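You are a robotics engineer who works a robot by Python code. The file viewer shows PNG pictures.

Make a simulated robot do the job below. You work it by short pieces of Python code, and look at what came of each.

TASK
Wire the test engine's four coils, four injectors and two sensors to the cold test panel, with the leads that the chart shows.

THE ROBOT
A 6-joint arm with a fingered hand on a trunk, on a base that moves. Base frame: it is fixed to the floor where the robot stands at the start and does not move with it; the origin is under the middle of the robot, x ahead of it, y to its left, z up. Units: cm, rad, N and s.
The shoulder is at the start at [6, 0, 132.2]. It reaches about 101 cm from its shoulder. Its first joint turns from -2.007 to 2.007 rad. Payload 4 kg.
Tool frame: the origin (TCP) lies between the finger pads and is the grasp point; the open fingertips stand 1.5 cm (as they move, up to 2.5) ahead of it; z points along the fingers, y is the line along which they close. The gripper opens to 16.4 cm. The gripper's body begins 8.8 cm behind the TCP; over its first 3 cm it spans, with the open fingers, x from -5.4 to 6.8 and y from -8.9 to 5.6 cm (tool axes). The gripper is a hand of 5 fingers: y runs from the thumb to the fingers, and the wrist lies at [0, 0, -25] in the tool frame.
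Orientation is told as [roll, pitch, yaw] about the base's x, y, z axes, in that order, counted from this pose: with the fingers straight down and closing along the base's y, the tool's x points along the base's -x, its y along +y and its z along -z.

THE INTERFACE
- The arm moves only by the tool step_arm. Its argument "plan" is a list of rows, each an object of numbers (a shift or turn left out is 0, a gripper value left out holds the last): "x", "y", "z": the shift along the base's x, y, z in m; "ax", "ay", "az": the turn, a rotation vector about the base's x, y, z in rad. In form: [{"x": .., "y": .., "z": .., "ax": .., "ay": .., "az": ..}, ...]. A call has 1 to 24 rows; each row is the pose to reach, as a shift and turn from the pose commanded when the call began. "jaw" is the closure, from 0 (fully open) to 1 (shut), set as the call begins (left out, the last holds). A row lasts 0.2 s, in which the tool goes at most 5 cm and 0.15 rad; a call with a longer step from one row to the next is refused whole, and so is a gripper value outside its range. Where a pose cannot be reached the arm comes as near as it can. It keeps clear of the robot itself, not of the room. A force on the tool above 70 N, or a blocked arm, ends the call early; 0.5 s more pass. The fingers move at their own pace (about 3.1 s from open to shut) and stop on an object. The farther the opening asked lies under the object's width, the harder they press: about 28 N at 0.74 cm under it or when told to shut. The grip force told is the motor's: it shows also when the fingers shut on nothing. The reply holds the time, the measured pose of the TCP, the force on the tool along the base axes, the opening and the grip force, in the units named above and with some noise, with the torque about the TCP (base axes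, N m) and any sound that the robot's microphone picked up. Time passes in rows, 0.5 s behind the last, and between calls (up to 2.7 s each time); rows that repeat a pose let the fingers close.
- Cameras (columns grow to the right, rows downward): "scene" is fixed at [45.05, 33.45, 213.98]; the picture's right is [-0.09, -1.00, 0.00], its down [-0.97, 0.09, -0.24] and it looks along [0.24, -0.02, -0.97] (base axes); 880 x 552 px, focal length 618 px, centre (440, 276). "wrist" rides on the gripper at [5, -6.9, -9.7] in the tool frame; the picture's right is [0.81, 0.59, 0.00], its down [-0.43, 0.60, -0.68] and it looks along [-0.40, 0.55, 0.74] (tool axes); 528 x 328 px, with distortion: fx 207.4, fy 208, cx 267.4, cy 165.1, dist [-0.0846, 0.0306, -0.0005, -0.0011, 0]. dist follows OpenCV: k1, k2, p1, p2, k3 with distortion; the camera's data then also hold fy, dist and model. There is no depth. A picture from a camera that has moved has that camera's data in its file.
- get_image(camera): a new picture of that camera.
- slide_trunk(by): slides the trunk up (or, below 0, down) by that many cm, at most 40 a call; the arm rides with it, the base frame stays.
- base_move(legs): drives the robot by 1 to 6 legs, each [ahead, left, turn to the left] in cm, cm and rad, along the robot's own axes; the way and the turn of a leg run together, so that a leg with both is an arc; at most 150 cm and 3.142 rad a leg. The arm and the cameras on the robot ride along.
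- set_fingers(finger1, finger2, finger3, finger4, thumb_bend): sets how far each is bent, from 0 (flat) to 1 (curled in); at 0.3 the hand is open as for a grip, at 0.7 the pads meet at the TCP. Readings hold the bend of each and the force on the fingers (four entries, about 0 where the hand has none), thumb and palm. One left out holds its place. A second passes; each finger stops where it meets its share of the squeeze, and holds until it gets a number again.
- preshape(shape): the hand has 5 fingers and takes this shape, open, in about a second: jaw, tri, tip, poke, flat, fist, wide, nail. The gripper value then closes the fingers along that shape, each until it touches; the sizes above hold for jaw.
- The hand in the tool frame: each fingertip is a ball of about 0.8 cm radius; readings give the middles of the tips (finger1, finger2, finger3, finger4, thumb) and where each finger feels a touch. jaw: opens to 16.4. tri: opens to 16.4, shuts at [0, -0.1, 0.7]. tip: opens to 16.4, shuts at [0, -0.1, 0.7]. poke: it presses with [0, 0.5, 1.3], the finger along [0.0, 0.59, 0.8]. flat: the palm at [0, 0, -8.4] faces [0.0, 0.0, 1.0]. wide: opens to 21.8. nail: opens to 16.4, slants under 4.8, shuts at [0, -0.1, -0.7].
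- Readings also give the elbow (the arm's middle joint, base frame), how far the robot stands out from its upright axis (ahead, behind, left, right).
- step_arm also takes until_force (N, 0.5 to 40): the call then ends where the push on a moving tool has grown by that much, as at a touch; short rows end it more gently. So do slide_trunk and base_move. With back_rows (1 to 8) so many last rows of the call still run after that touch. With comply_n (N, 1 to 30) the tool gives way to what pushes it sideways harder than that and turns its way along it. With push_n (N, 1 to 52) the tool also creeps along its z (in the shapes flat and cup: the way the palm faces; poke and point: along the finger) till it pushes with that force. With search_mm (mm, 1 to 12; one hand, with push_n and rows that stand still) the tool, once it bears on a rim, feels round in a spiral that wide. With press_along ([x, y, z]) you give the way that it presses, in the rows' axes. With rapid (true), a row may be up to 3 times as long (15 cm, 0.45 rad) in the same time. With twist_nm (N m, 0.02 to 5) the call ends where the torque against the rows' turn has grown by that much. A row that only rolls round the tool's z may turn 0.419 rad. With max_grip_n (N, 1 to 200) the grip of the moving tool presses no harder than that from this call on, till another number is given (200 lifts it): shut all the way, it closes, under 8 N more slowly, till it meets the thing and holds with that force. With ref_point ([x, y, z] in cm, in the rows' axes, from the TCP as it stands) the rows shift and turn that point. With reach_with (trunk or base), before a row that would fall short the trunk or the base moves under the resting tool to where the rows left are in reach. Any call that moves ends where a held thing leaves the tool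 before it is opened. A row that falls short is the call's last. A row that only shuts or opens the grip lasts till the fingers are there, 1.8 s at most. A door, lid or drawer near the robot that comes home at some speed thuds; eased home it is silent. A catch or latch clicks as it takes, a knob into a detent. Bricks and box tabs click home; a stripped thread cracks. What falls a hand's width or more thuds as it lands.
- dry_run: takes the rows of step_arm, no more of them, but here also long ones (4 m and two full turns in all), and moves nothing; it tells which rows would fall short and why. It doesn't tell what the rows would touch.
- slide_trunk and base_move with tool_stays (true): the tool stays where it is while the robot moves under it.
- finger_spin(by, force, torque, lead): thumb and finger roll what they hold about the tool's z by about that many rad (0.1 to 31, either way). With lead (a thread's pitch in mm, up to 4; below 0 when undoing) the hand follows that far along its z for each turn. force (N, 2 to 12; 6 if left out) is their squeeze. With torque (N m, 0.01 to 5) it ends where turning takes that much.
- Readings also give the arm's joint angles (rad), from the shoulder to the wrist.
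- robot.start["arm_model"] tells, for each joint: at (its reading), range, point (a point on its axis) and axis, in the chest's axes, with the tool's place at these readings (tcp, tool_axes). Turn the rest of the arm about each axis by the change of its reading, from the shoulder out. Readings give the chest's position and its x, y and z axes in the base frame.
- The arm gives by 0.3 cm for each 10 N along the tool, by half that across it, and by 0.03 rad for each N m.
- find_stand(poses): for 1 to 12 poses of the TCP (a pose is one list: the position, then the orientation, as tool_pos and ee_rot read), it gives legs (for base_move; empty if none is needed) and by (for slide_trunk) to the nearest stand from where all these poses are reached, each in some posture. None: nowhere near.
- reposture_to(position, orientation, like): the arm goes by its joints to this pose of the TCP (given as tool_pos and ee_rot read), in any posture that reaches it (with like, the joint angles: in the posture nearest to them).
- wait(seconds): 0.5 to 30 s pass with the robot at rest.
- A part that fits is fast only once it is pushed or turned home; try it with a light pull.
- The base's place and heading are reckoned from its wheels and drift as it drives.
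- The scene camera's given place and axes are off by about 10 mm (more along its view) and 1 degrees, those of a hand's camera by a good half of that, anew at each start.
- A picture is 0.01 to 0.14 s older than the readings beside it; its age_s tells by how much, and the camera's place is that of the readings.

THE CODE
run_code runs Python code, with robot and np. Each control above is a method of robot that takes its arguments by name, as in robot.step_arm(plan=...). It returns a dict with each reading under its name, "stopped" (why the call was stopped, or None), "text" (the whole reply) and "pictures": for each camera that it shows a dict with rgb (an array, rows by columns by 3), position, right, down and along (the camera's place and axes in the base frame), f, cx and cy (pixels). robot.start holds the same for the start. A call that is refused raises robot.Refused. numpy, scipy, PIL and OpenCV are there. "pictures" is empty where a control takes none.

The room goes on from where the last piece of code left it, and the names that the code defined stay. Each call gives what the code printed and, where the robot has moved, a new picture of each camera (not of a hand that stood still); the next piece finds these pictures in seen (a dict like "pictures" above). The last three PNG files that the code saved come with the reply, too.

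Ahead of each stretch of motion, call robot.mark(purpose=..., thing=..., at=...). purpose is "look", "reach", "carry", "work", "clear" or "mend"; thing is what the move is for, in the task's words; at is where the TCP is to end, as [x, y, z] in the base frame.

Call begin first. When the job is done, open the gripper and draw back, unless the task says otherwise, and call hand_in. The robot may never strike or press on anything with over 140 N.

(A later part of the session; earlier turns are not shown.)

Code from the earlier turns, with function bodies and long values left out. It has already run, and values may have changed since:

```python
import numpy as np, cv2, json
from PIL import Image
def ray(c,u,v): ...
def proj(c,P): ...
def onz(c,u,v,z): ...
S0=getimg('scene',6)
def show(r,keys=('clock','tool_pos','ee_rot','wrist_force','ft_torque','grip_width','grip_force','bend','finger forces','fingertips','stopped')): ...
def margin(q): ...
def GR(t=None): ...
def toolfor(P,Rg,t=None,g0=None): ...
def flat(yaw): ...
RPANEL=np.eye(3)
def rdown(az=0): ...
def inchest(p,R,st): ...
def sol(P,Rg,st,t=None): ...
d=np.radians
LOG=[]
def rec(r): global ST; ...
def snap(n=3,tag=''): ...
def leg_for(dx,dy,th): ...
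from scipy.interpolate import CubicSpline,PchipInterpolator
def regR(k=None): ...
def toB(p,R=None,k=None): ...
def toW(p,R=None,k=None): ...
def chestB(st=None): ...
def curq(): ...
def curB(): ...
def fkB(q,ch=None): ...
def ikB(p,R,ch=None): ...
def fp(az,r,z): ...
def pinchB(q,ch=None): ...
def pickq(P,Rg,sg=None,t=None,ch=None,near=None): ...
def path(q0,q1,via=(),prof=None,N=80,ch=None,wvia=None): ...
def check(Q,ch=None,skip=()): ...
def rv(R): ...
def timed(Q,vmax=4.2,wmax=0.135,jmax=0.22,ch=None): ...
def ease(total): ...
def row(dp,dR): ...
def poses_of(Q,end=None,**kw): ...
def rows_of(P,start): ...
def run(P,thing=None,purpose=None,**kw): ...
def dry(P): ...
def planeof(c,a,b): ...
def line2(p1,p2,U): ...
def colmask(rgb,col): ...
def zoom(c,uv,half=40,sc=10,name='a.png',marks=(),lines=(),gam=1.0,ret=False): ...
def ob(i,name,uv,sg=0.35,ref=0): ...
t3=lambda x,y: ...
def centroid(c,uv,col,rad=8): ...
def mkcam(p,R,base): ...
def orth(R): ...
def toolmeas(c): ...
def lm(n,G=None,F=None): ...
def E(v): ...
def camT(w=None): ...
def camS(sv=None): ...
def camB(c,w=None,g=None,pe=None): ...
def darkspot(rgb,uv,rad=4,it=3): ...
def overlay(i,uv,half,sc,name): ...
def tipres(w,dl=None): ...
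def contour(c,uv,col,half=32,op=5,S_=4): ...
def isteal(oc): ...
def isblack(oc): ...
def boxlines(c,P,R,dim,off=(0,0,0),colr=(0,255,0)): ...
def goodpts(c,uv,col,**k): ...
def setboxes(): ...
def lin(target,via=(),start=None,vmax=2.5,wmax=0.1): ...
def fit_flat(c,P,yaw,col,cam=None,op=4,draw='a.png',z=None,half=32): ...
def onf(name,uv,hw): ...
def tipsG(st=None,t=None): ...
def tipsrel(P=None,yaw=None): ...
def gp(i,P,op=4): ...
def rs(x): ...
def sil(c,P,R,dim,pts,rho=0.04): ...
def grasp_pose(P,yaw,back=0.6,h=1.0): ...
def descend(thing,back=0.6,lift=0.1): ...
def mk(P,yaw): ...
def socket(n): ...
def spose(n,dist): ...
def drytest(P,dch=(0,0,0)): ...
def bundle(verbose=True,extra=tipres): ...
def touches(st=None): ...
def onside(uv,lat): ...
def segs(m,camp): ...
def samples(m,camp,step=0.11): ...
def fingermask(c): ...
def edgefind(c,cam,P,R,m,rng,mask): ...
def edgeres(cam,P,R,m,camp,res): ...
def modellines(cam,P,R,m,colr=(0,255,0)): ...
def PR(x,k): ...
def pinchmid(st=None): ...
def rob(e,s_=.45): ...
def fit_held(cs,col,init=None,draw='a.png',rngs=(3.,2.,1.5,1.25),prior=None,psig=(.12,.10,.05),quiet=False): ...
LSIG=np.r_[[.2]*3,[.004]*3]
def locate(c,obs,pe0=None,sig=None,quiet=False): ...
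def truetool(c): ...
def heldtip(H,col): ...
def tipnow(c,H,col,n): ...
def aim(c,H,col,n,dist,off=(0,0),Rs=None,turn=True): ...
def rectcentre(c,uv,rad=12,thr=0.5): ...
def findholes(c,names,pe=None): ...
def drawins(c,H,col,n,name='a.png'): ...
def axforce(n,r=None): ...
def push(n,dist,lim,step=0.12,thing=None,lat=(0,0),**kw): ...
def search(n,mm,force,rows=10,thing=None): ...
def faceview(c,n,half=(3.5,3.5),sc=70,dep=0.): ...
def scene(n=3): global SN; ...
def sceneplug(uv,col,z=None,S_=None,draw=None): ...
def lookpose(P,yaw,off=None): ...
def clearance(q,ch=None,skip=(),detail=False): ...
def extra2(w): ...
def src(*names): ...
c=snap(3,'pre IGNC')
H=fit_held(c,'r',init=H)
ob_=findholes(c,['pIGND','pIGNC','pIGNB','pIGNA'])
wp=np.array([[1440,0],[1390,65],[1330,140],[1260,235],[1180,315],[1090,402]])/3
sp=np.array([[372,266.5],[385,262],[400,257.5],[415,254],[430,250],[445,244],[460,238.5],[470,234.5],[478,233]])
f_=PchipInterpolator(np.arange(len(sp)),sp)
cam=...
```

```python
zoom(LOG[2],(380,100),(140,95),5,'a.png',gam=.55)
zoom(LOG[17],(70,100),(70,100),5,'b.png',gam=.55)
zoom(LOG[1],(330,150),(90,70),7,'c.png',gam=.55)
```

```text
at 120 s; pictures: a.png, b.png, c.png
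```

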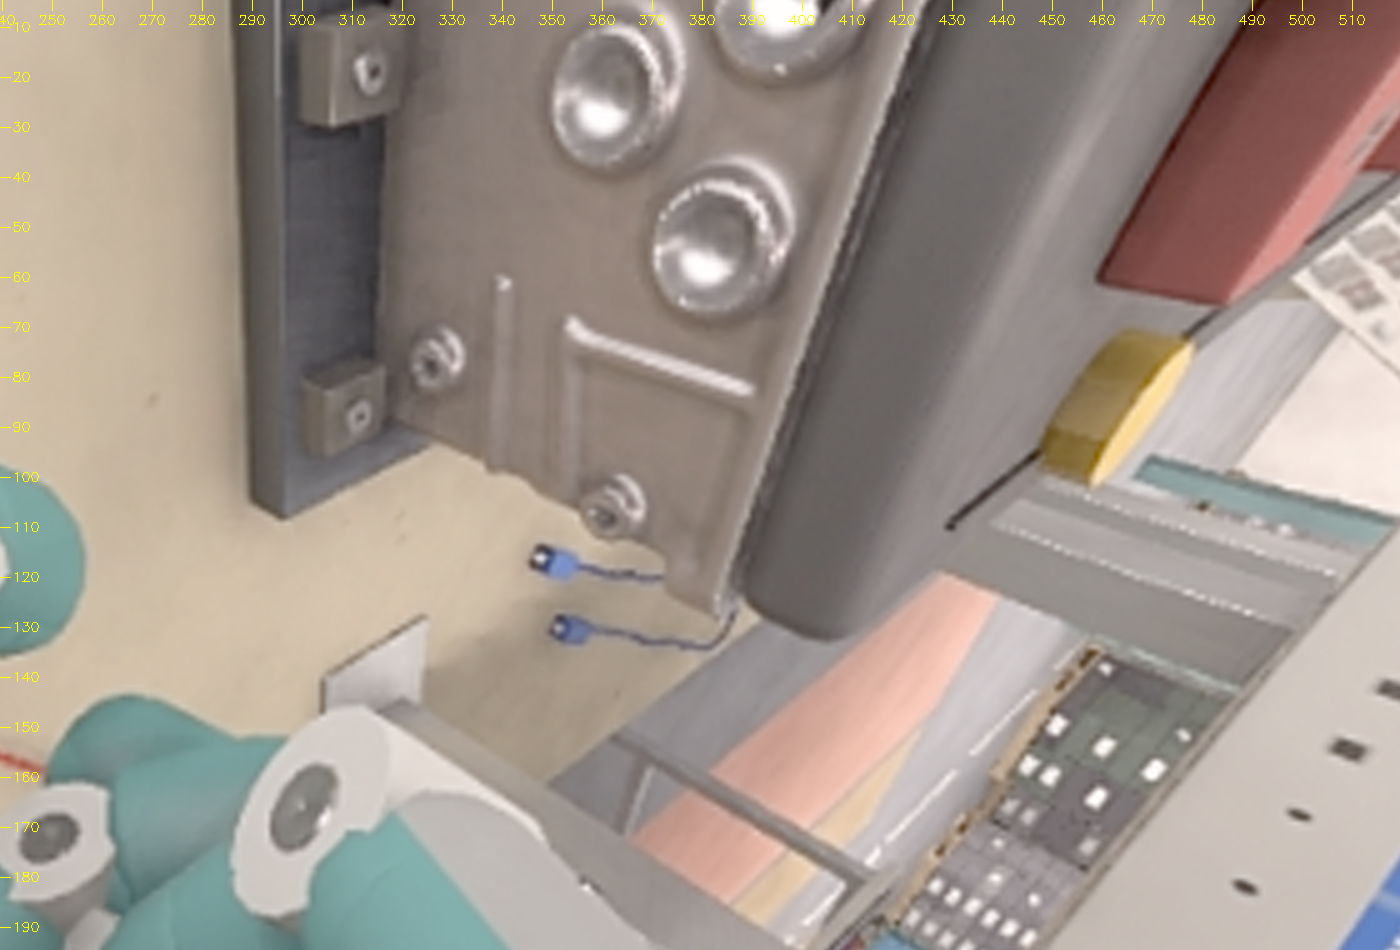

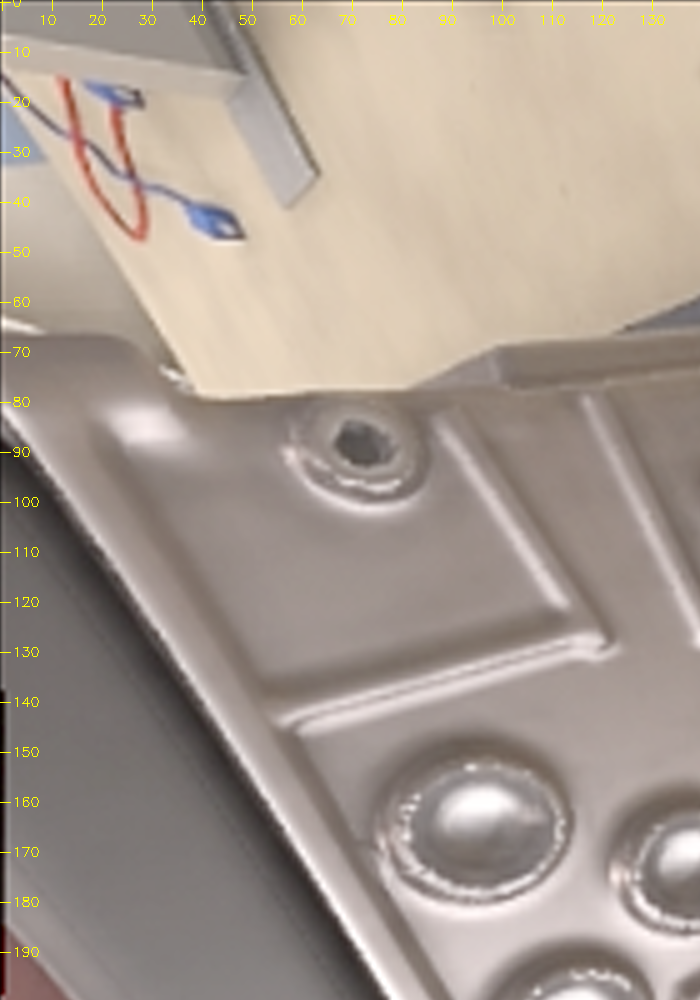

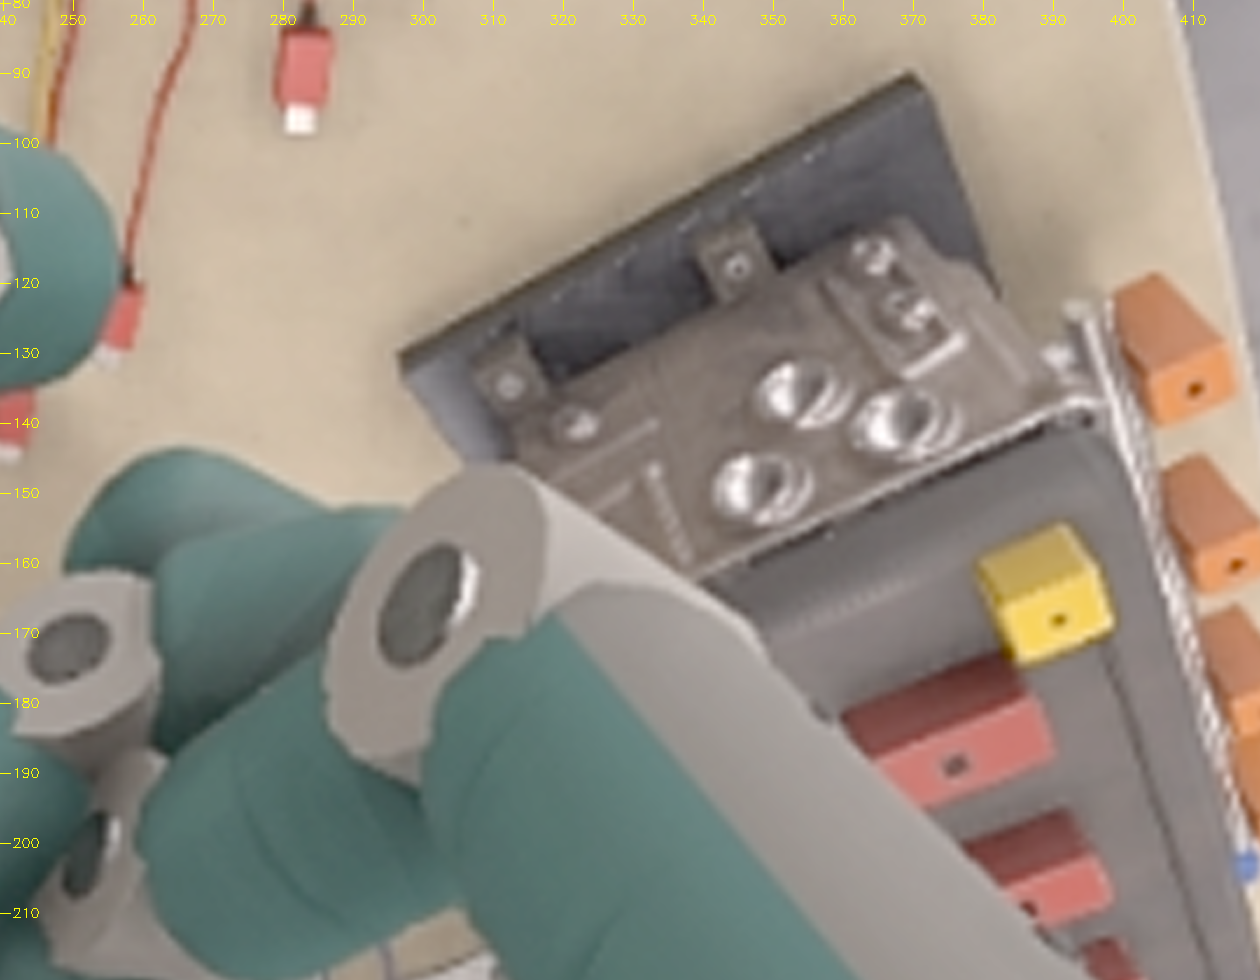

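```python
tg=aim(c,H,'r','pIGNC',1.0);P=lin(tg,vmax=1.2);P+= [P[-1]]*2
r=run(P,"red lead's plug to panel socket IGN C","carry");show(r,('finger forces','fingertips','wrist_force'))
pe=c['pe'];c=snap(3,'hover IGNC');H=fit_held(c,'r',init=H,draw=None)
ob_=findholes(c,['pIGND','pIGNC','pIGNB'],pe);locate(c,ob_,pe);tipnow(c,H,'r','pIGNC');drawins(c,H,'r','pIGNC')
```

```text
finger forces [6.1, 0.0, 5.3, 0.0, 0.0, 0.0]
fingertips [[1.75, -0.65, 1.18], [-0.43, -0.86, -1.32], [-0.74, 1.31, 1.06], [1.78, 0.43, -3.41], [-0.02, 3.14, -5.13]]
wrist_force [0.7, -1.1, 0.3]
>> mean force: [-0.14, -0.81, -0.2]
>> touch: [[1.32, -0.23, 1.15], -, [-0.3, 0.89, 1.11], -, -]
>> joints allow a turn about the tool's z of: [3.491, -2.443]
held: centre [ 0.32  0.04 -0.28] roll,pitch,yaw [ -0.5 -11.8   8. ] sd [1.5 1.3 0.8] tip [2.79 0.39 0.23] score 45
pIGND [247.6  37.7] pred [248.4  38.7] area 244.5625 | pIGNC [236.3 117.4] pred [237.  117.7] area 127.375 | pIGNB [231.5 176.5] pred [229.9 170.3] area 404.3125 | 
pose error [ 0.35  0.11 -0.45] [-0.11  0.03 -0.98] res [ 0.1 -0.6  0.7  2.4 -1.1 -2.1]
tip in socket frame (along,left,up) [-0.58  0.14  0.08] roll,pitch,yaw [ -0.1 -10.4   0.3]
at 122 s; pictures: scene, wrist, a.png
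```

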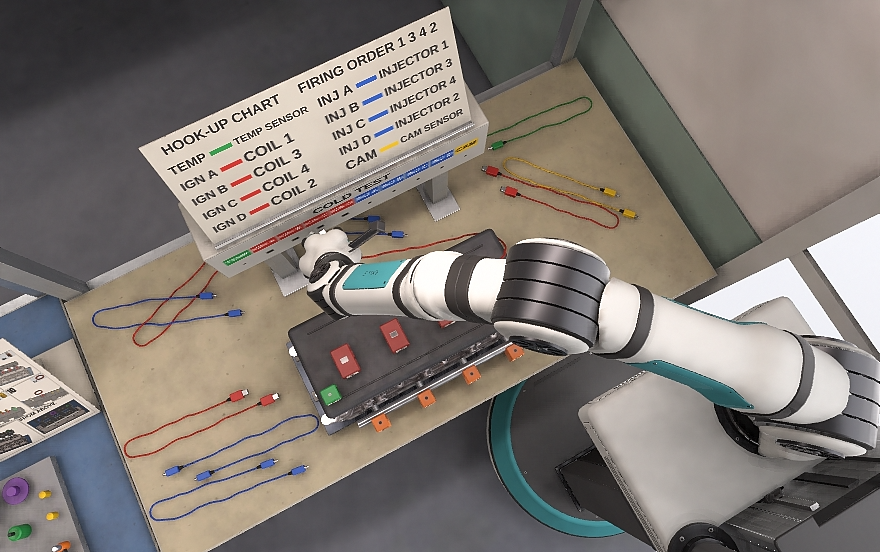

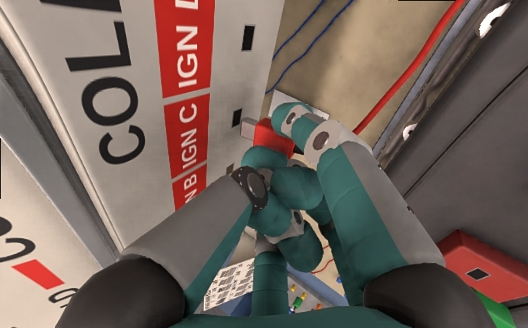

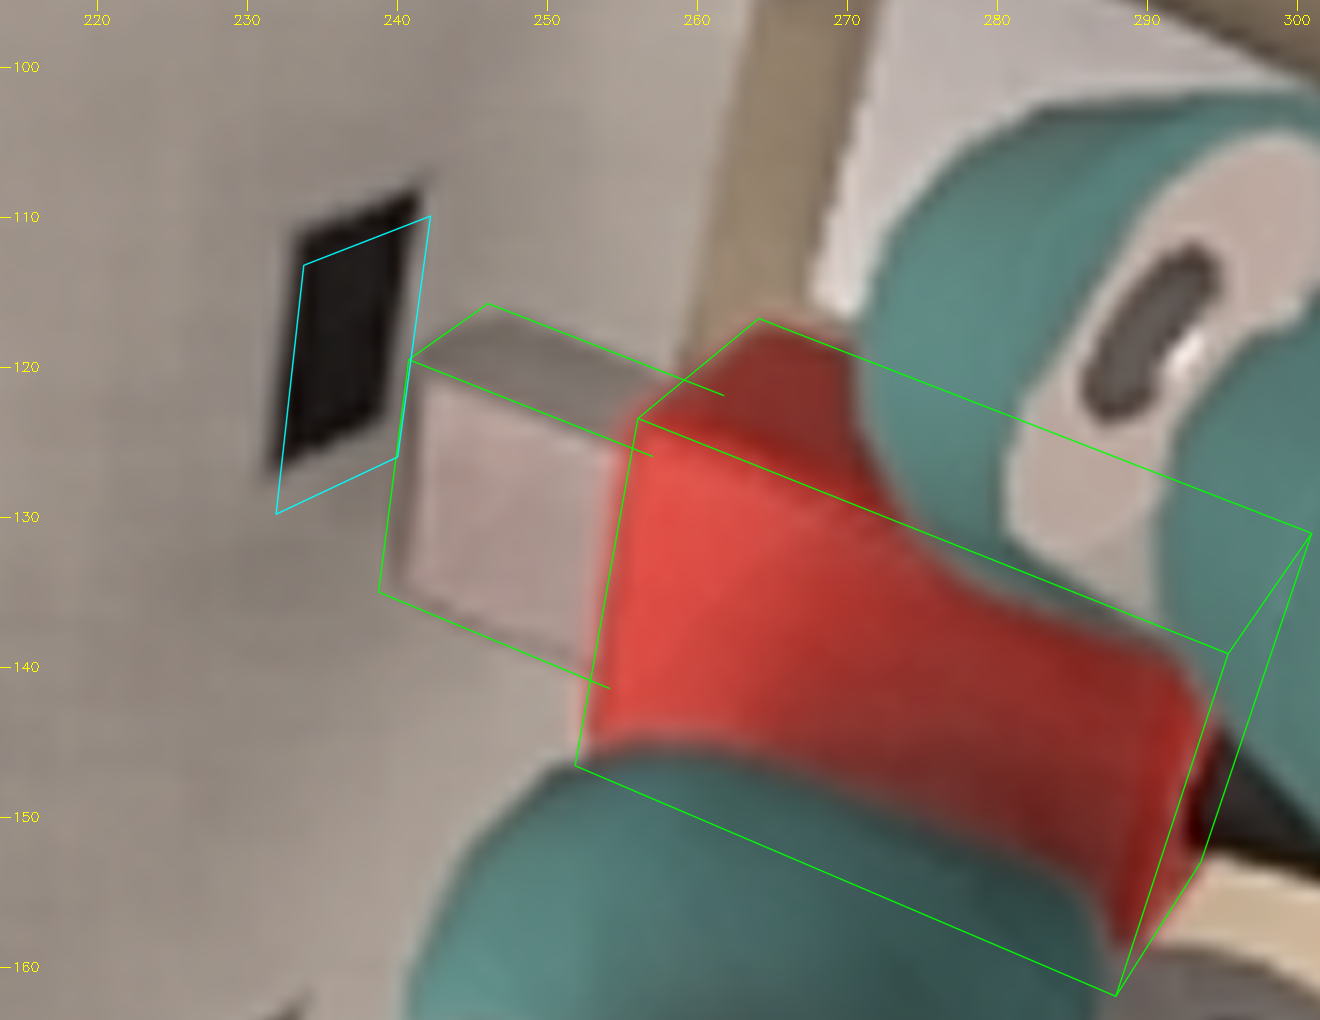

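```python
Sold=dict(SN);scene()
a=zoom(Sold,(450,250),(80,35),9,None,ret=True,gam=.7);b=zoom(SN,(450,250),(80,35),9,None,ret=True,gam=.7)
Image.fromarray(np.vstack([a,b])).save('s.png')
ob_=findholes(c,['pIGND','pIGNC'],pe);locate(c,ob_,pe);tipnow(c,H,'r','pIGNC')
```

```text
pIGND [247.6  37.7] pred [248.4  38.7] area 244.5625 | pIGNC [236.3 117.4] pred [237.  117.7] area 127.375 | 
pose error [-0.04 -0.06 -0.07] [-0.03  0.01  0.07] res [-0.  0.  0. -0.]
tip in socket frame (along,left,up) [-0.97  0.02  0.46] roll,pitch,yaw [  0.1 -10.5   1.3]
at 122 s; pictures: s.png
```

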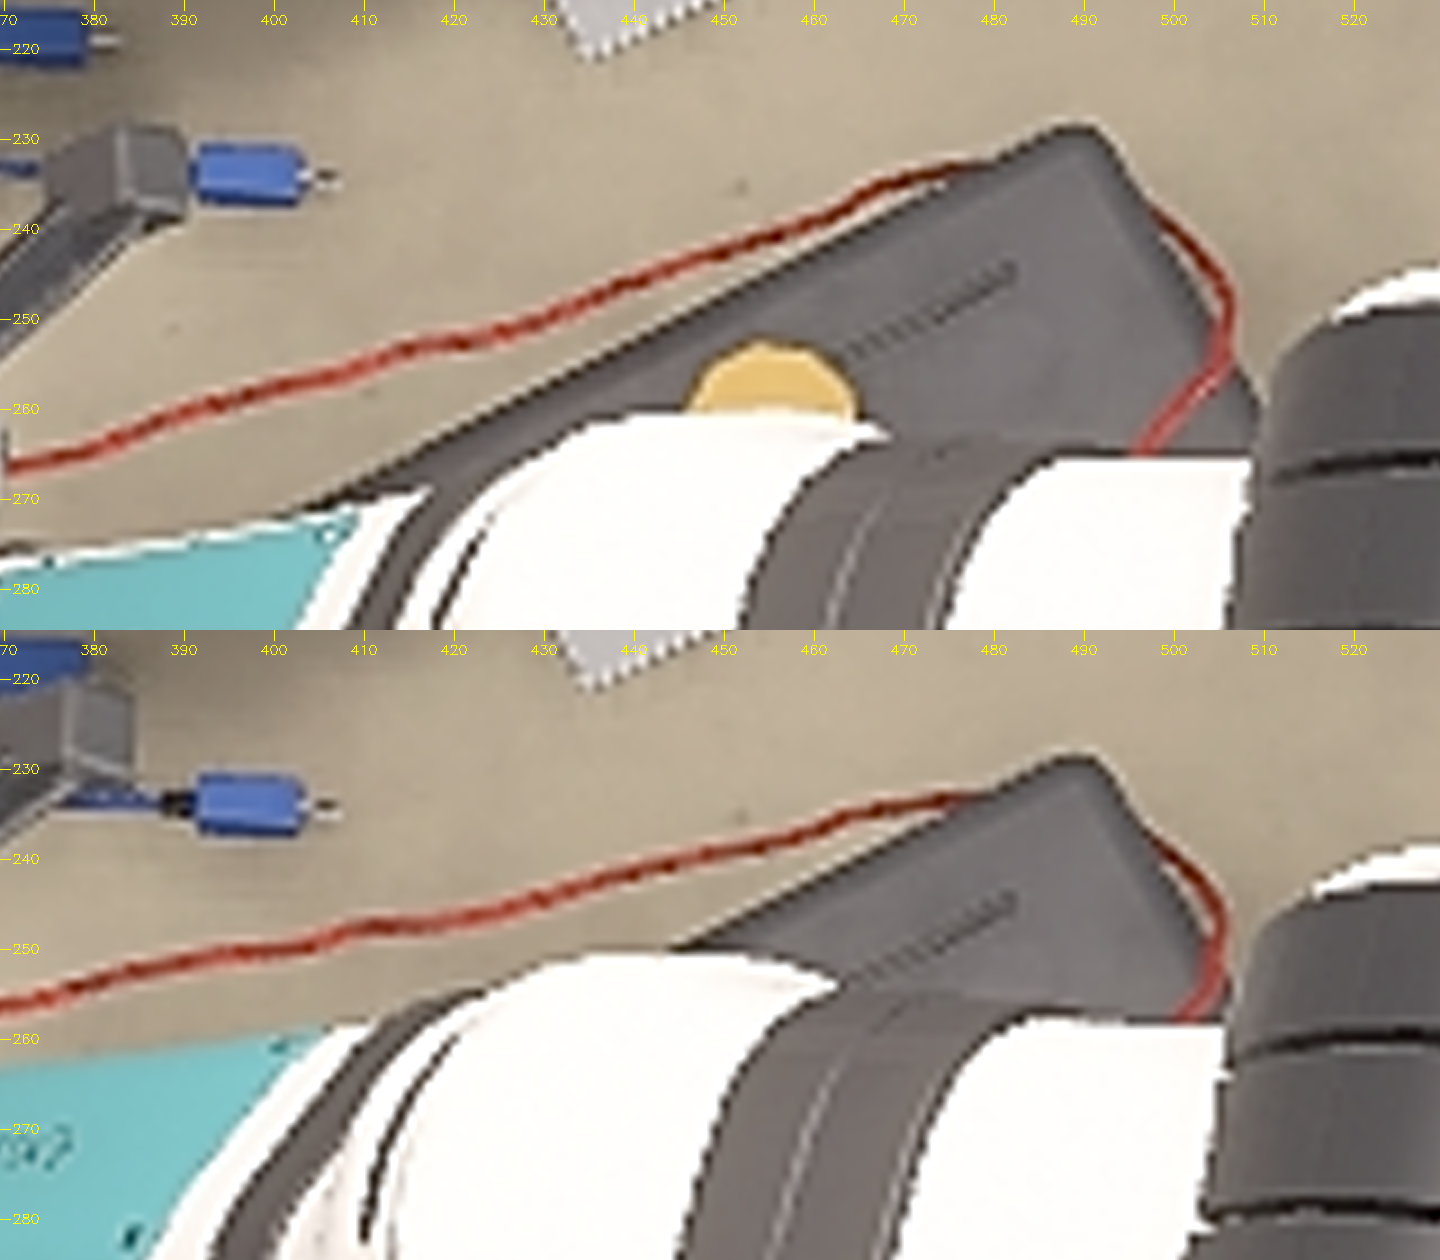

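```python
def Ry(a): return E(np.array([0,a,0.]))
tg=aim(c,H,'r','pIGNC',0.25,Rs=RPANEL@Ry(d(-3)));q=min(ikB(*tg),key=lambda q:np.abs(q-curq()).sum());print(clearance(q))
P=lin(tg,vmax=1.0,wmax=.06);P+= [P[-1]]*2
r=run(P,"red lead's plug to panel socket IGN C","carry",until_force=3);show(r,('finger forces','wrist_force'))
pe=c['pe'];c=snap(3,'mouth IGNC');H=fit_held(c,'r',init=H,draw=None)
ob_=findholes(c,['pIGND'],pe);locate(c,ob_,pe,sig=np.r_[[.04]*3,LSIG[3:]]);tipnow(c,H,'r','pIGNC');drawins(c,H,'r','pIGNC')
```

```text
(1.29, 'panel', 15)
finger forces [6.2, 0.0, 5.4, 0.0, 0.0, 0.0]
wrist_force [-1.0, -1.2, 0.2]
>> mean force: [-0.33, -0.6, -0.59]
>> touch: [[1.33, -0.25, 1.18], -, [-0.28, 0.86, 1.08], -, -]
>> joints allow a turn about the tool's z of: [3.84, -2.094]
held: centre [ 0.32  0.04 -0.16] roll,pitch,yaw [ -1.8 -16.6   8.7] sd [1.3 1.1 0.7] tip [2.74 0.43 0.56] score 59
pIGND [251.   39.7] pred [249.8  40.5] area 216.4375 | 
pose error [-0.01 -0.02 -0.05] [-0.06 -0.05  0.22] res [-0.1  0.1]
tip in socket frame (along,left,up) [-0.3   0.06  0.34] roll,pitch,yaw [-1.7 -8.1  1.2]
at 124 s; pictures: scene, wrist, a.png
```

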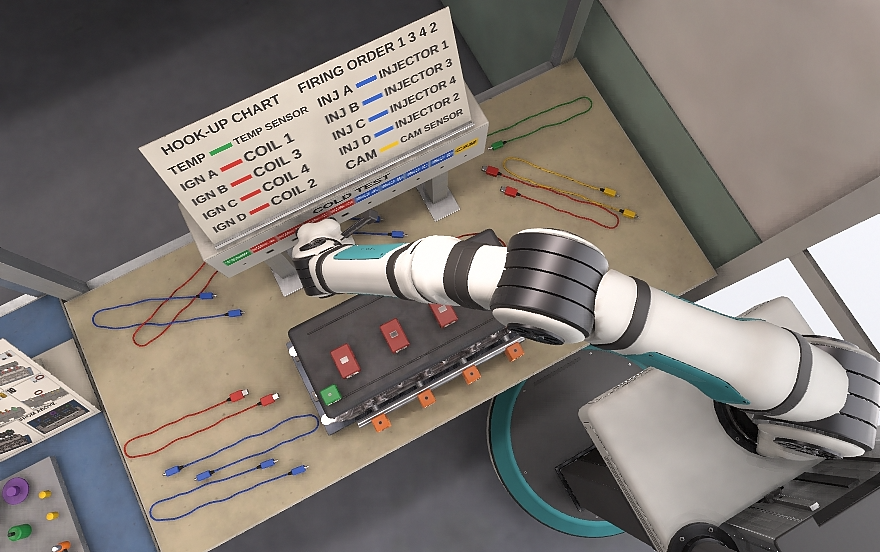

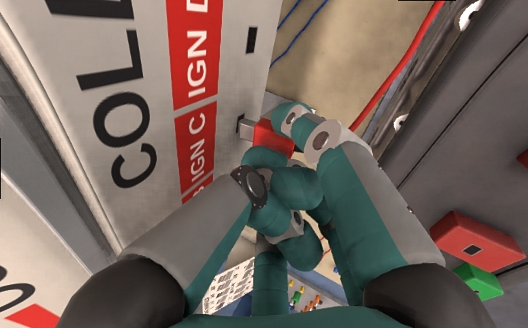

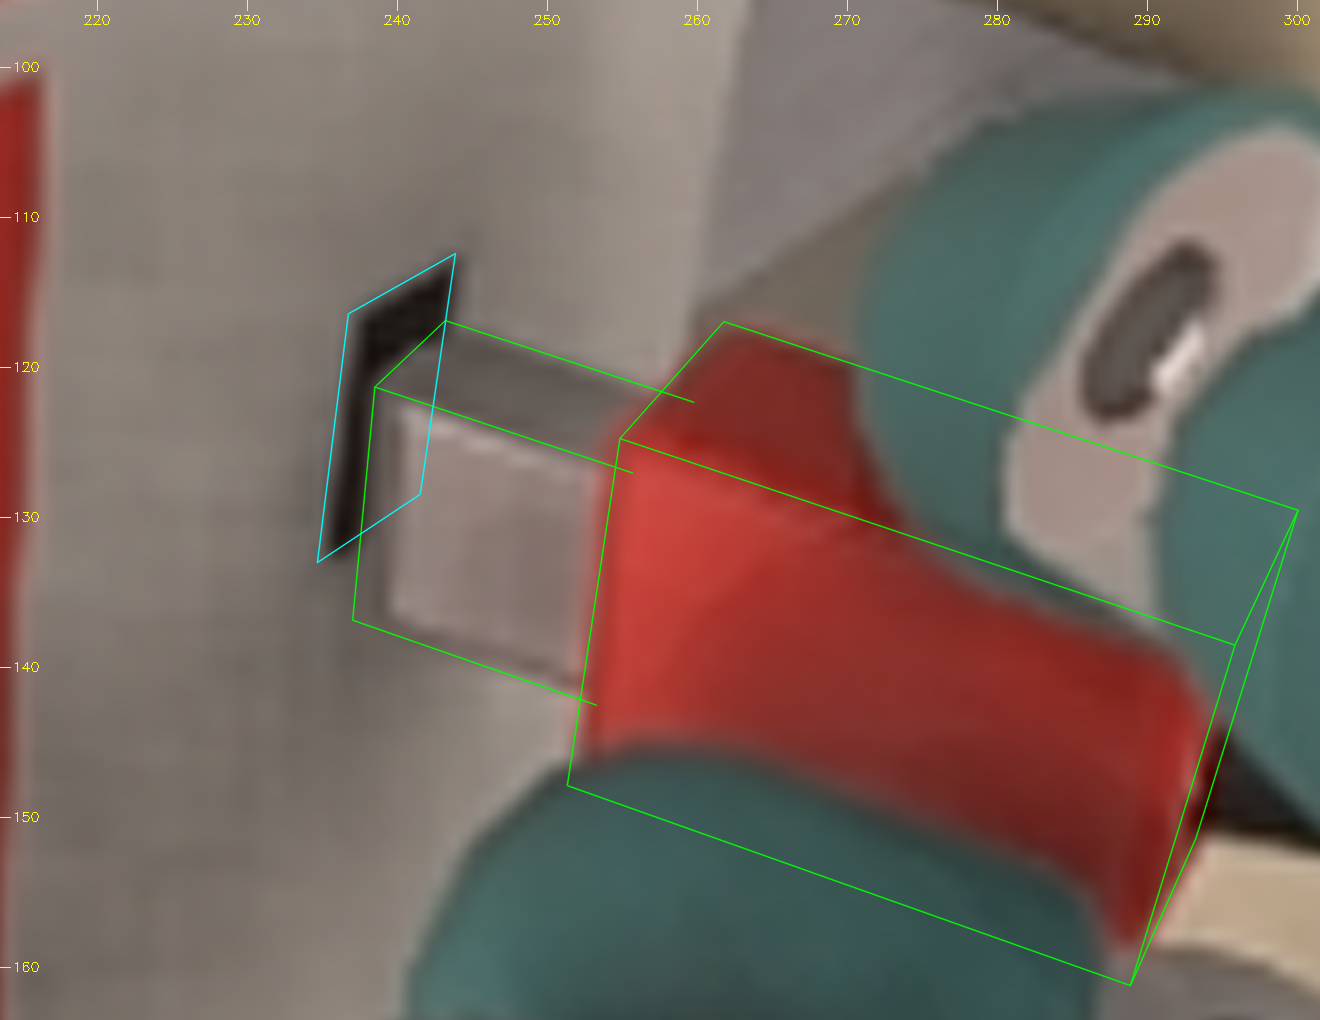

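```python
def feed(n,wp,lim,thing=None,step=0.12,still=0,**kw):
    """wp: waypoints (along,left,up) in the socket frame from the present pose"""
    p0,R0=curB();Rs=socket(n)[1];P=[];a=np.zeros(3)
    for w in wp:
        w=np.array(w,float);k=max(1,int(np.ceil(np.linalg.norm(w-a)/step)));P+=[(p0+Rs@(a+(w-a)*(j+1)/k),R0) for j in range(k)];a=w
    P+=[P[-1]]*still
    if thing: robot.mark(purpose="work",thing=thing,at=[float(v) for v in toW(P[-1][0])])
    r=rec(robot.step_arm(plan=rows_of(P,(p0,R0)),until_force=lim,**kw))
    extra=[l for l in r['text'].split('\n') if any(w in l for w in('stopped','sound','click','touch in','heard','microphone','mean force'))]
    print('moved',(Rs.T@(curB()[0]-p0)).round(2),'force',axforce(n).round(1),'fingers',r['finger forces'][0],r['finger forces'][2],[e[:90] for e in extra]);return r
feed('pIGNC',[(0.1,-0.06,-0.33),(0.55,-0.06,-0.30),(0.9,-0.06,-0.12)],2.5,"red lead's plug into IGN C",step=.15)
pe=c['pe'];c=snap(3,'feed IGNC');H=fit_held(c,'r',init=H,draw=None)
ob_=findholes(c,['pIGND'],pe);locate(c,ob_,pe,sig=np.r_[[.04]*3,LSIG[3:]]);tipnow(c,H,'r','pIGNC');drawins(c,H,'r','pIGNC')
```

```text
moved [ 0.47 -0.08 -0.34] force [-2.5 -0.2  0.3] fingers 6.3 5.8 ['stopped in row 8: the force on the tool changed by as much as was asked; the commanded pos']
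held: centre [ 0.31  0.04 -0.11] roll,pitch,yaw [ -3.7 -17.4   9.6] sd [1.4 1.1 0.8] tip [2.7  0.48 0.63] score 54
pIGND [253.7  45.1] pred [254.  44.] area 214.5 | 
pose error [-0.01 -0.07 -0.05] [-0.06 -0.04  0.15] res [ 0.  -0.1]
tip in socket frame (along,left,up) [ 0.03 -0.04  0.  ] roll,pitch,yaw [-3.7 -8.7  2.2]
at 127 s; pictures: scene, wrist, a.png
```

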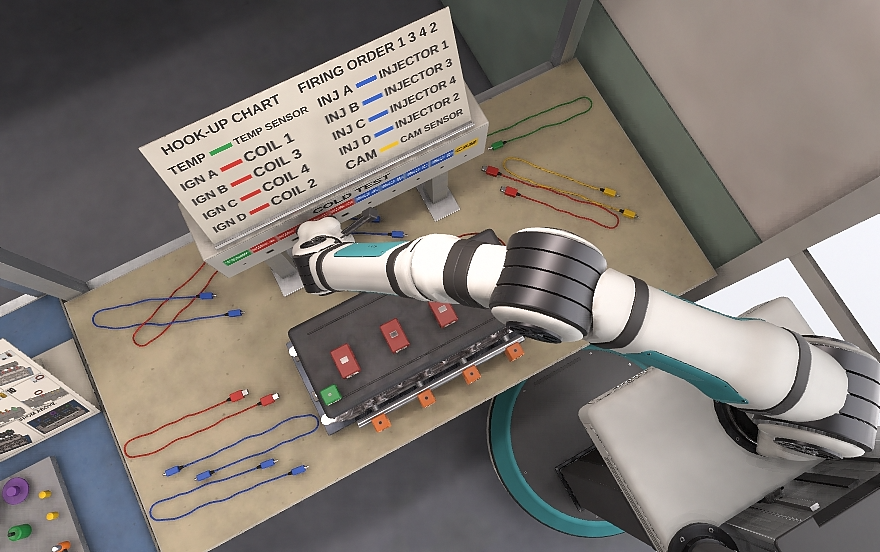

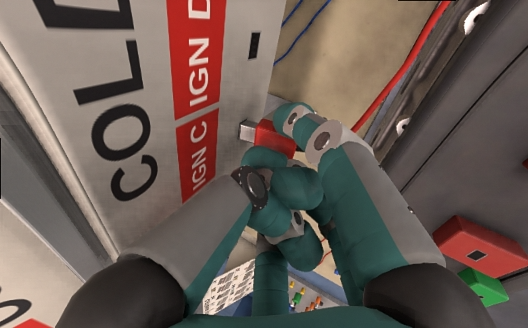

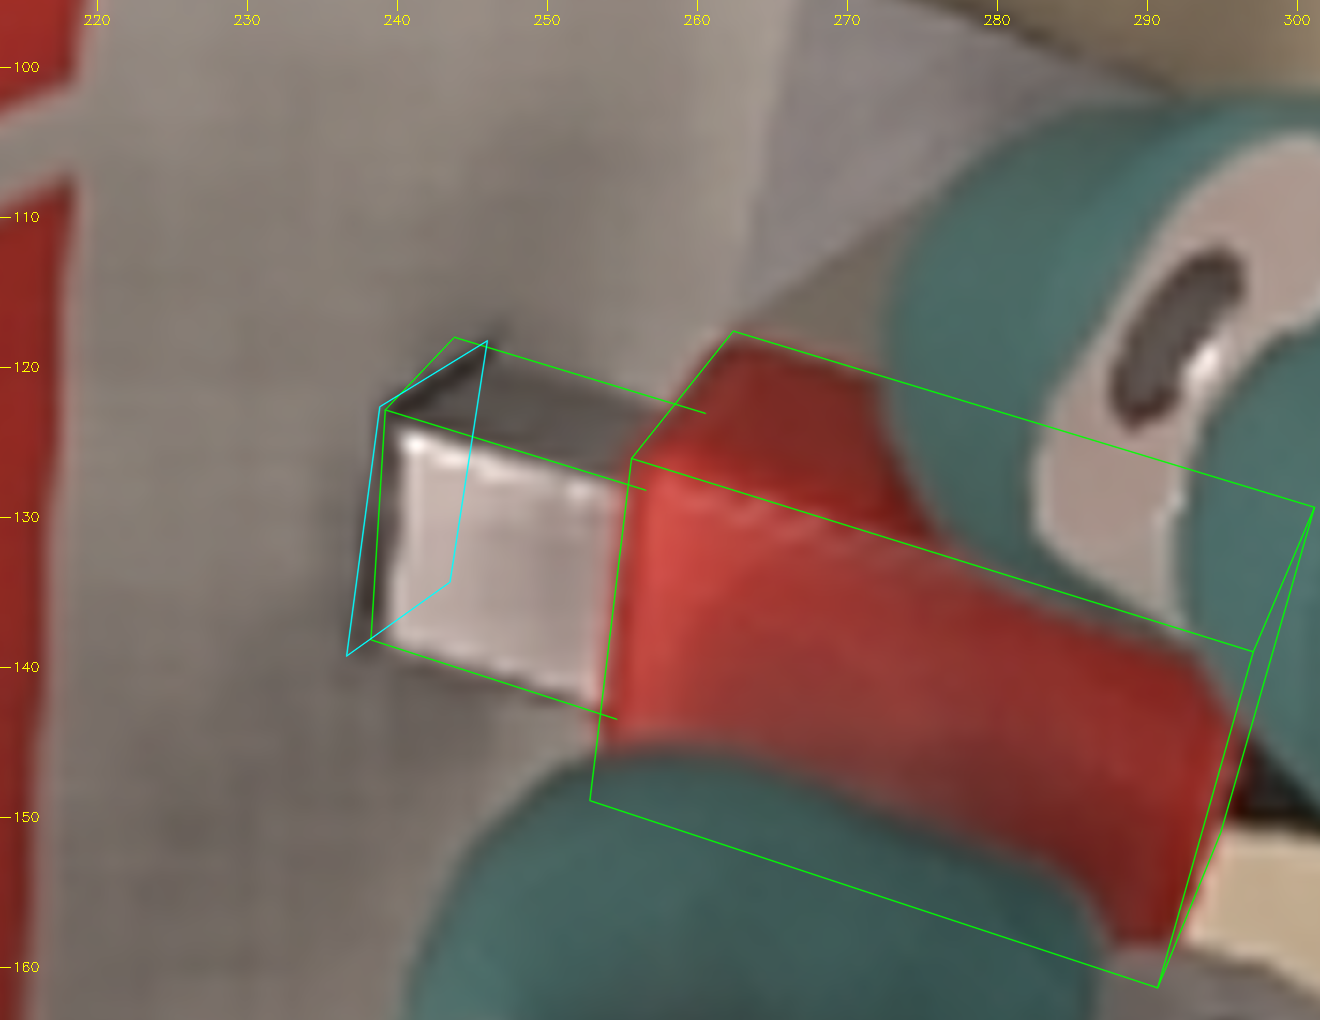

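```python
feed('pIGNC',[(-0.17,-0.10,0.0),(0.15,-0.11,0.02),(0.7,-0.11,0.15)],3.0,"red lead's plug into IGN C",step=.15)
pe=c['pe'];c=snap(3,'feed IGNC');H=fit_held(c,'r',init=H,draw=None)
ob_=findholes(c,['pIGND'],pe);locate(c,ob_,pe,sig=np.r_[[.04]*3,LSIG[3:]]);tipnow(c,H,'r','pIGNC');drawins(c,H,'r','pIGNC')
```

```text
moved [ 0.16 -0.15 -0.16] force [-1.3  0.5 -0.1] fingers 5.7 5.7 ['stopped in row 7: the force on the tool changed by as much as was asked; the commanded pos']
held: centre [ 0.29  0.04 -0.13] roll,pitch,yaw [ -3.9 -18.4  10.5] sd [1.4 1.1 0.8] tip [2.67 0.52 0.65] score 54
pIGND [252.3  46.5] pred [253.7  48.3] area 221.75 | 
pose error [-0.07 -0.   -0.07] [0.04 0.02 0.07] res [0.1 0.2]
tip in socket frame (along,left,up) [ 0.09 -0.03 -0.15] roll,pitch,yaw [-3.7 -9.8  3. ]
at 129 s; pictures: scene, wrist, a.png
```

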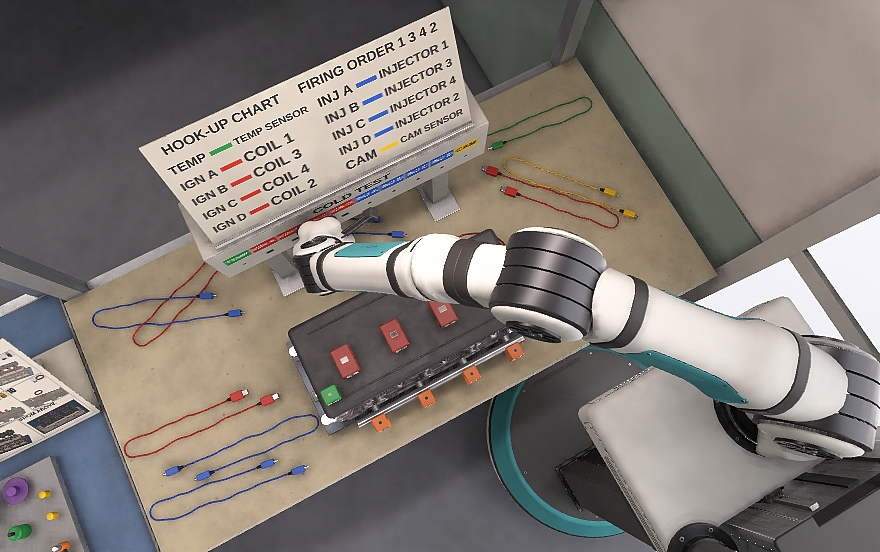

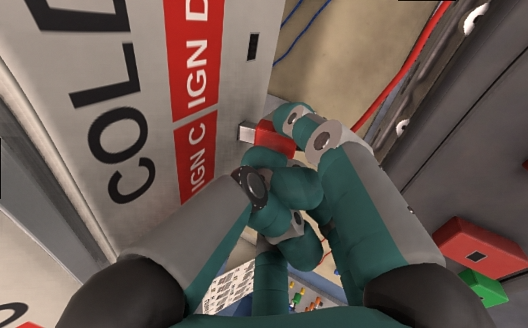

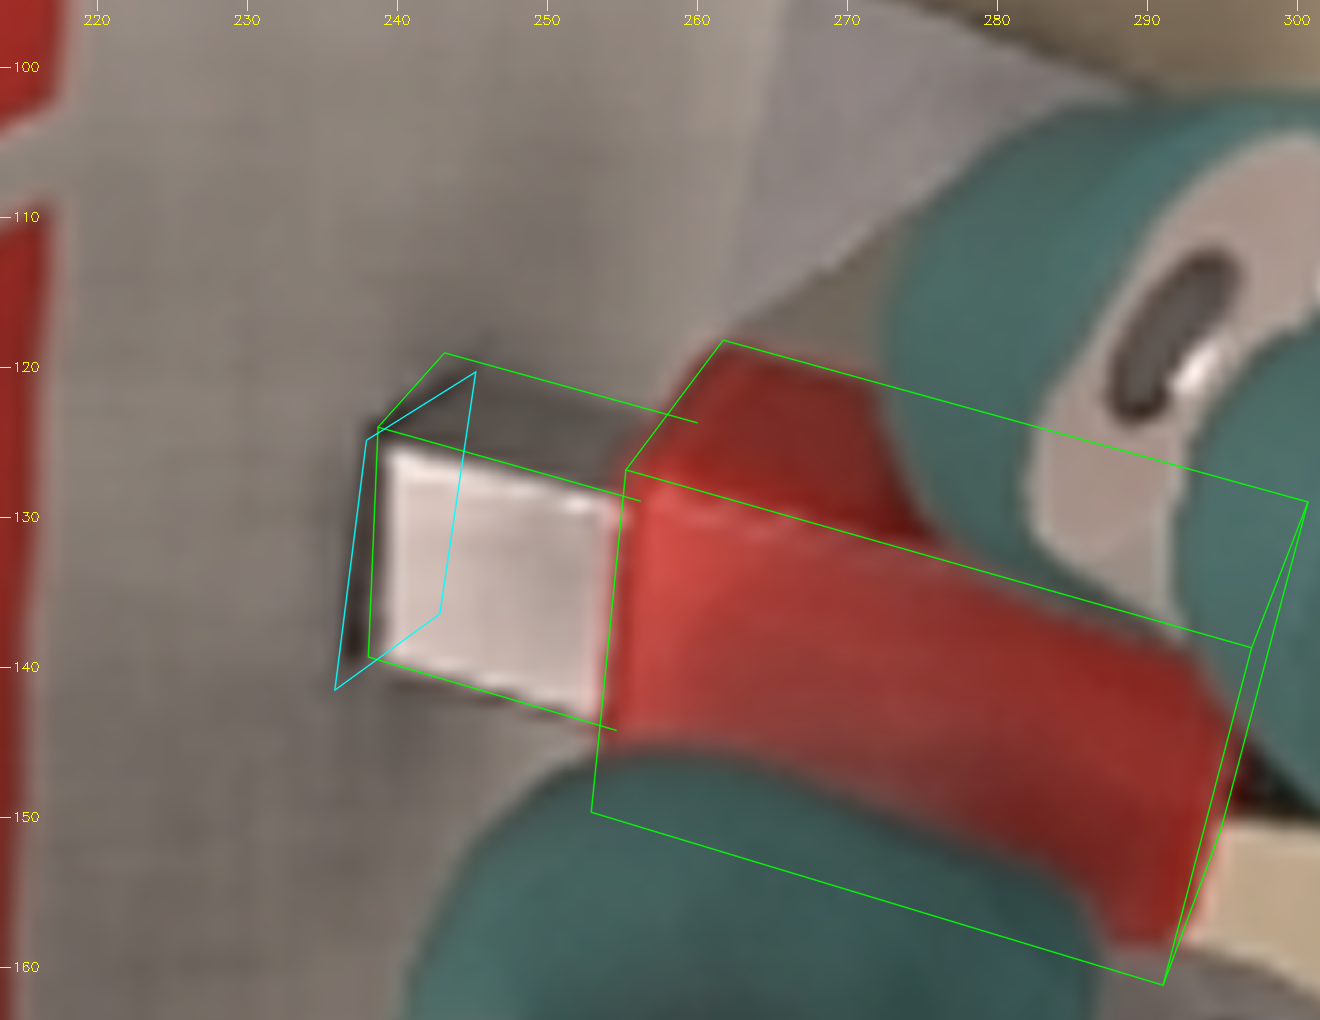

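```python
print([l for l in ST['text'].split('\n') if 'stopped' in l])
tg=aim(c,H,'r','pIGNC',0.12,off=(0,0.03),Rs=RPANEL@Ry(d(-9)));P=lin(tg,vmax=.5,wmax=.05);print(len(P))
r=run(P,"red lead's plug into IGN C","work");show(r,('finger forces','wrist_force'));print(curB()[0]-tg[0])
pe=c['pe'];c=snap(4,'mouth IGNC');H=fit_held(c,'r',init=H,draw=None)
ob_=findholes(c,['pIGND'],pe);locate(c,ob_,pe,sig=np.r_[[.04]*3,LSIG[3:]]);tipnow(c,H,'r','pIGNC');drawins(c,H,'r','pIGNC')
```

```text
["stopped in row 7: the force on the tool changed by as much as was asked; the commanded pose now lies on the row's line, as far along as the tool got"]
3
finger forces [5.7, 0.1, 5.1, 0.0, 0.0, 0.0]
wrist_force [-0.3, -0.9, 0.0]
>> touch: [[1.4, -0.18, 1.2], -, [-0.25, 0.89, 1.11], -, -]
>> joints allow a turn about the tool's z of: [3.84, -2.094]
[-0.08  0.03  0.14]
held: centre [ 0.37  0.05 -0.14] roll,pitch,yaw [ -5.  -19.1  10.7] sd [1.4 1.1 0.8] tip [2.74 0.55 0.67] score 57
pIGND [243.5  43.9] pred [242.6  42.3] area 232.5625 | 
pose error [-0.04 -0.06 -0.07] [-0.03 -0.02  0.09] res [-0.1 -0.2]
tip in socket frame (along,left,up) [-0.08  0.02  0.13] roll,pitch,yaw [-1.  -9.3  0.1]
at 130 s; pictures: scene, wrist, a.png
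```

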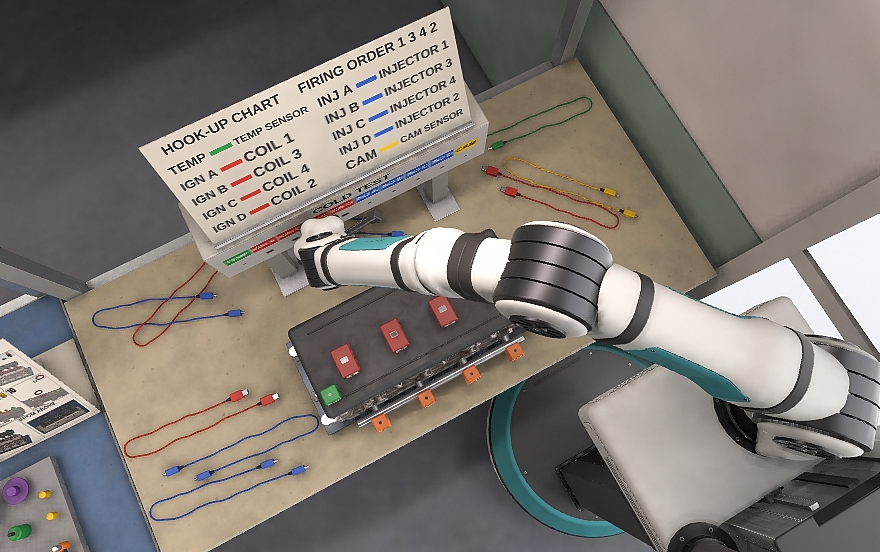

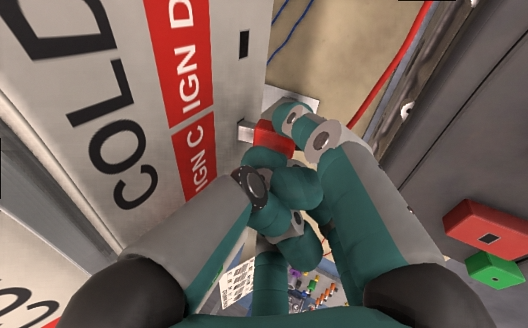

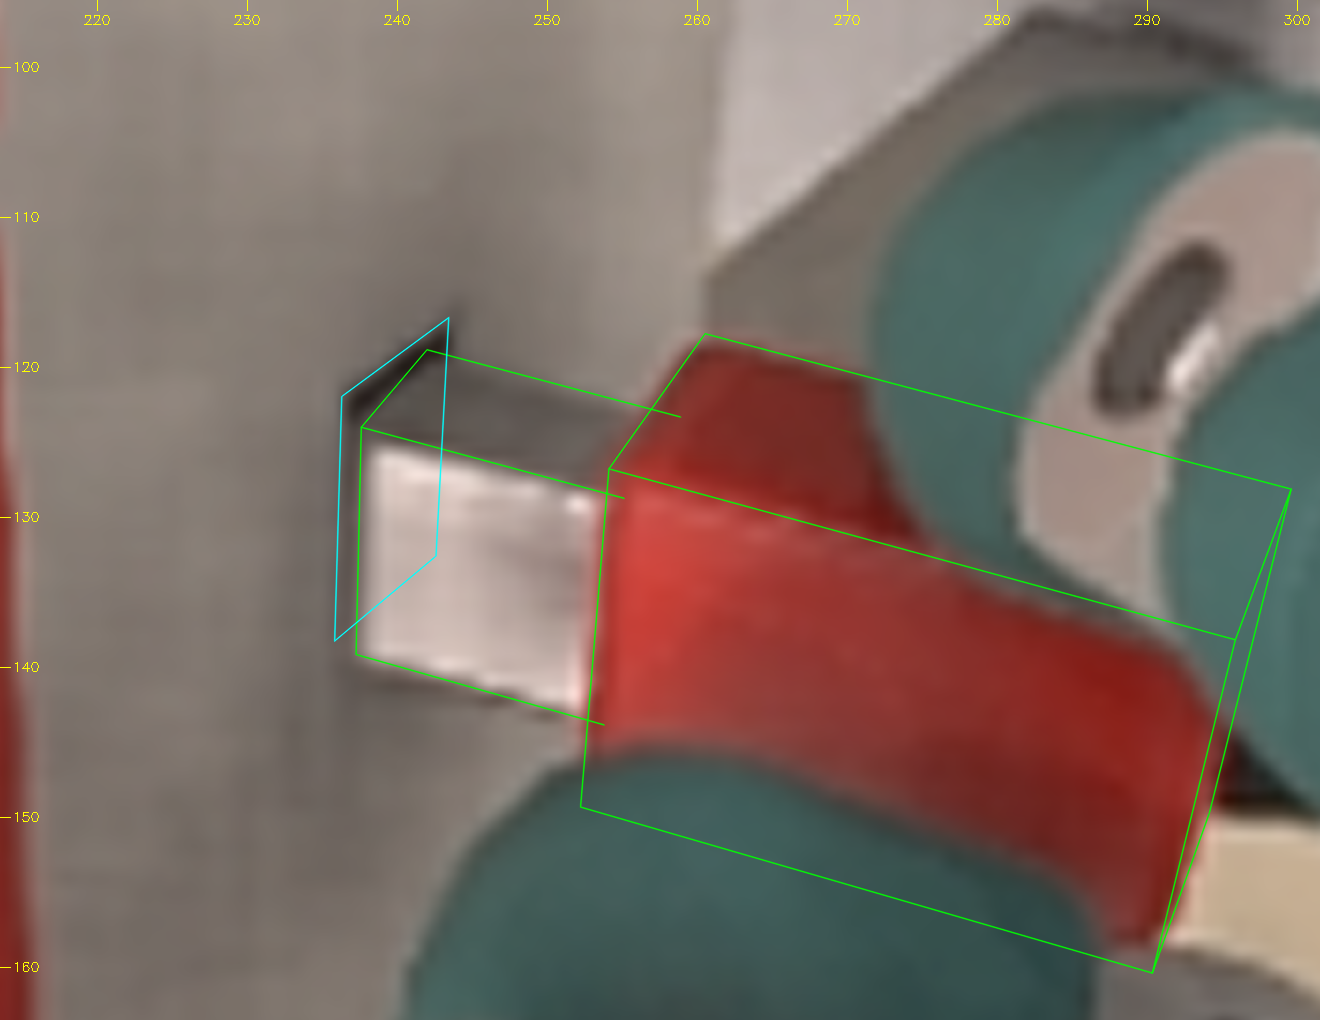

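```python
def chk(n,col,ref,tag='',N=3):
    global c,H
    pe=c.get('pe');c=snap(N,tag+' '+n);H=fit_held(c,col,init=H,draw=None)
    ob_=findholes(c,ref,pe);locate(c,ob_,pe,sig=np.r_[[.04]*3,LSIG[3:]]);e=tipnow(c,H,col,n);drawins(c,H,col,n);return e
feed('pIGNC',[(0.15,-0.06,-0.04),(0.75,-0.06,0.04)],3.5,"red lead's plug into IGN C",step=.12)
chk('pIGNC','r',['pIGND'],'feed');
```

```text
moved [ 0.42 -0.03 -0.1 ] force [-1.7 -0.8 -0.8] fingers 5.9 5.1 ['stopped in row 7: the force on the tool changed by as much as was asked; the commanded pos']
held: centre [ 0.3   0.02 -0.2 ] roll,pitch,yaw [ -6.7 -18.3  10.4] sd [1.4 1.2 0.8] tip [2.68 0.52 0.56] score 52
pIGND [249.   47.6] pred [249.4  47.3] area 223.9375 | 
pose error [-0.04 -0.07 -0.07] [-0.02 -0.    0.05] res [ 0. -0.]
tip in socket frame (along,left,up) [ 0.16 -0.09 -0.01] roll,pitch,yaw [-2.7 -8.4 -0. ]
at 132 s; pictures: scene, wrist, a.png
```

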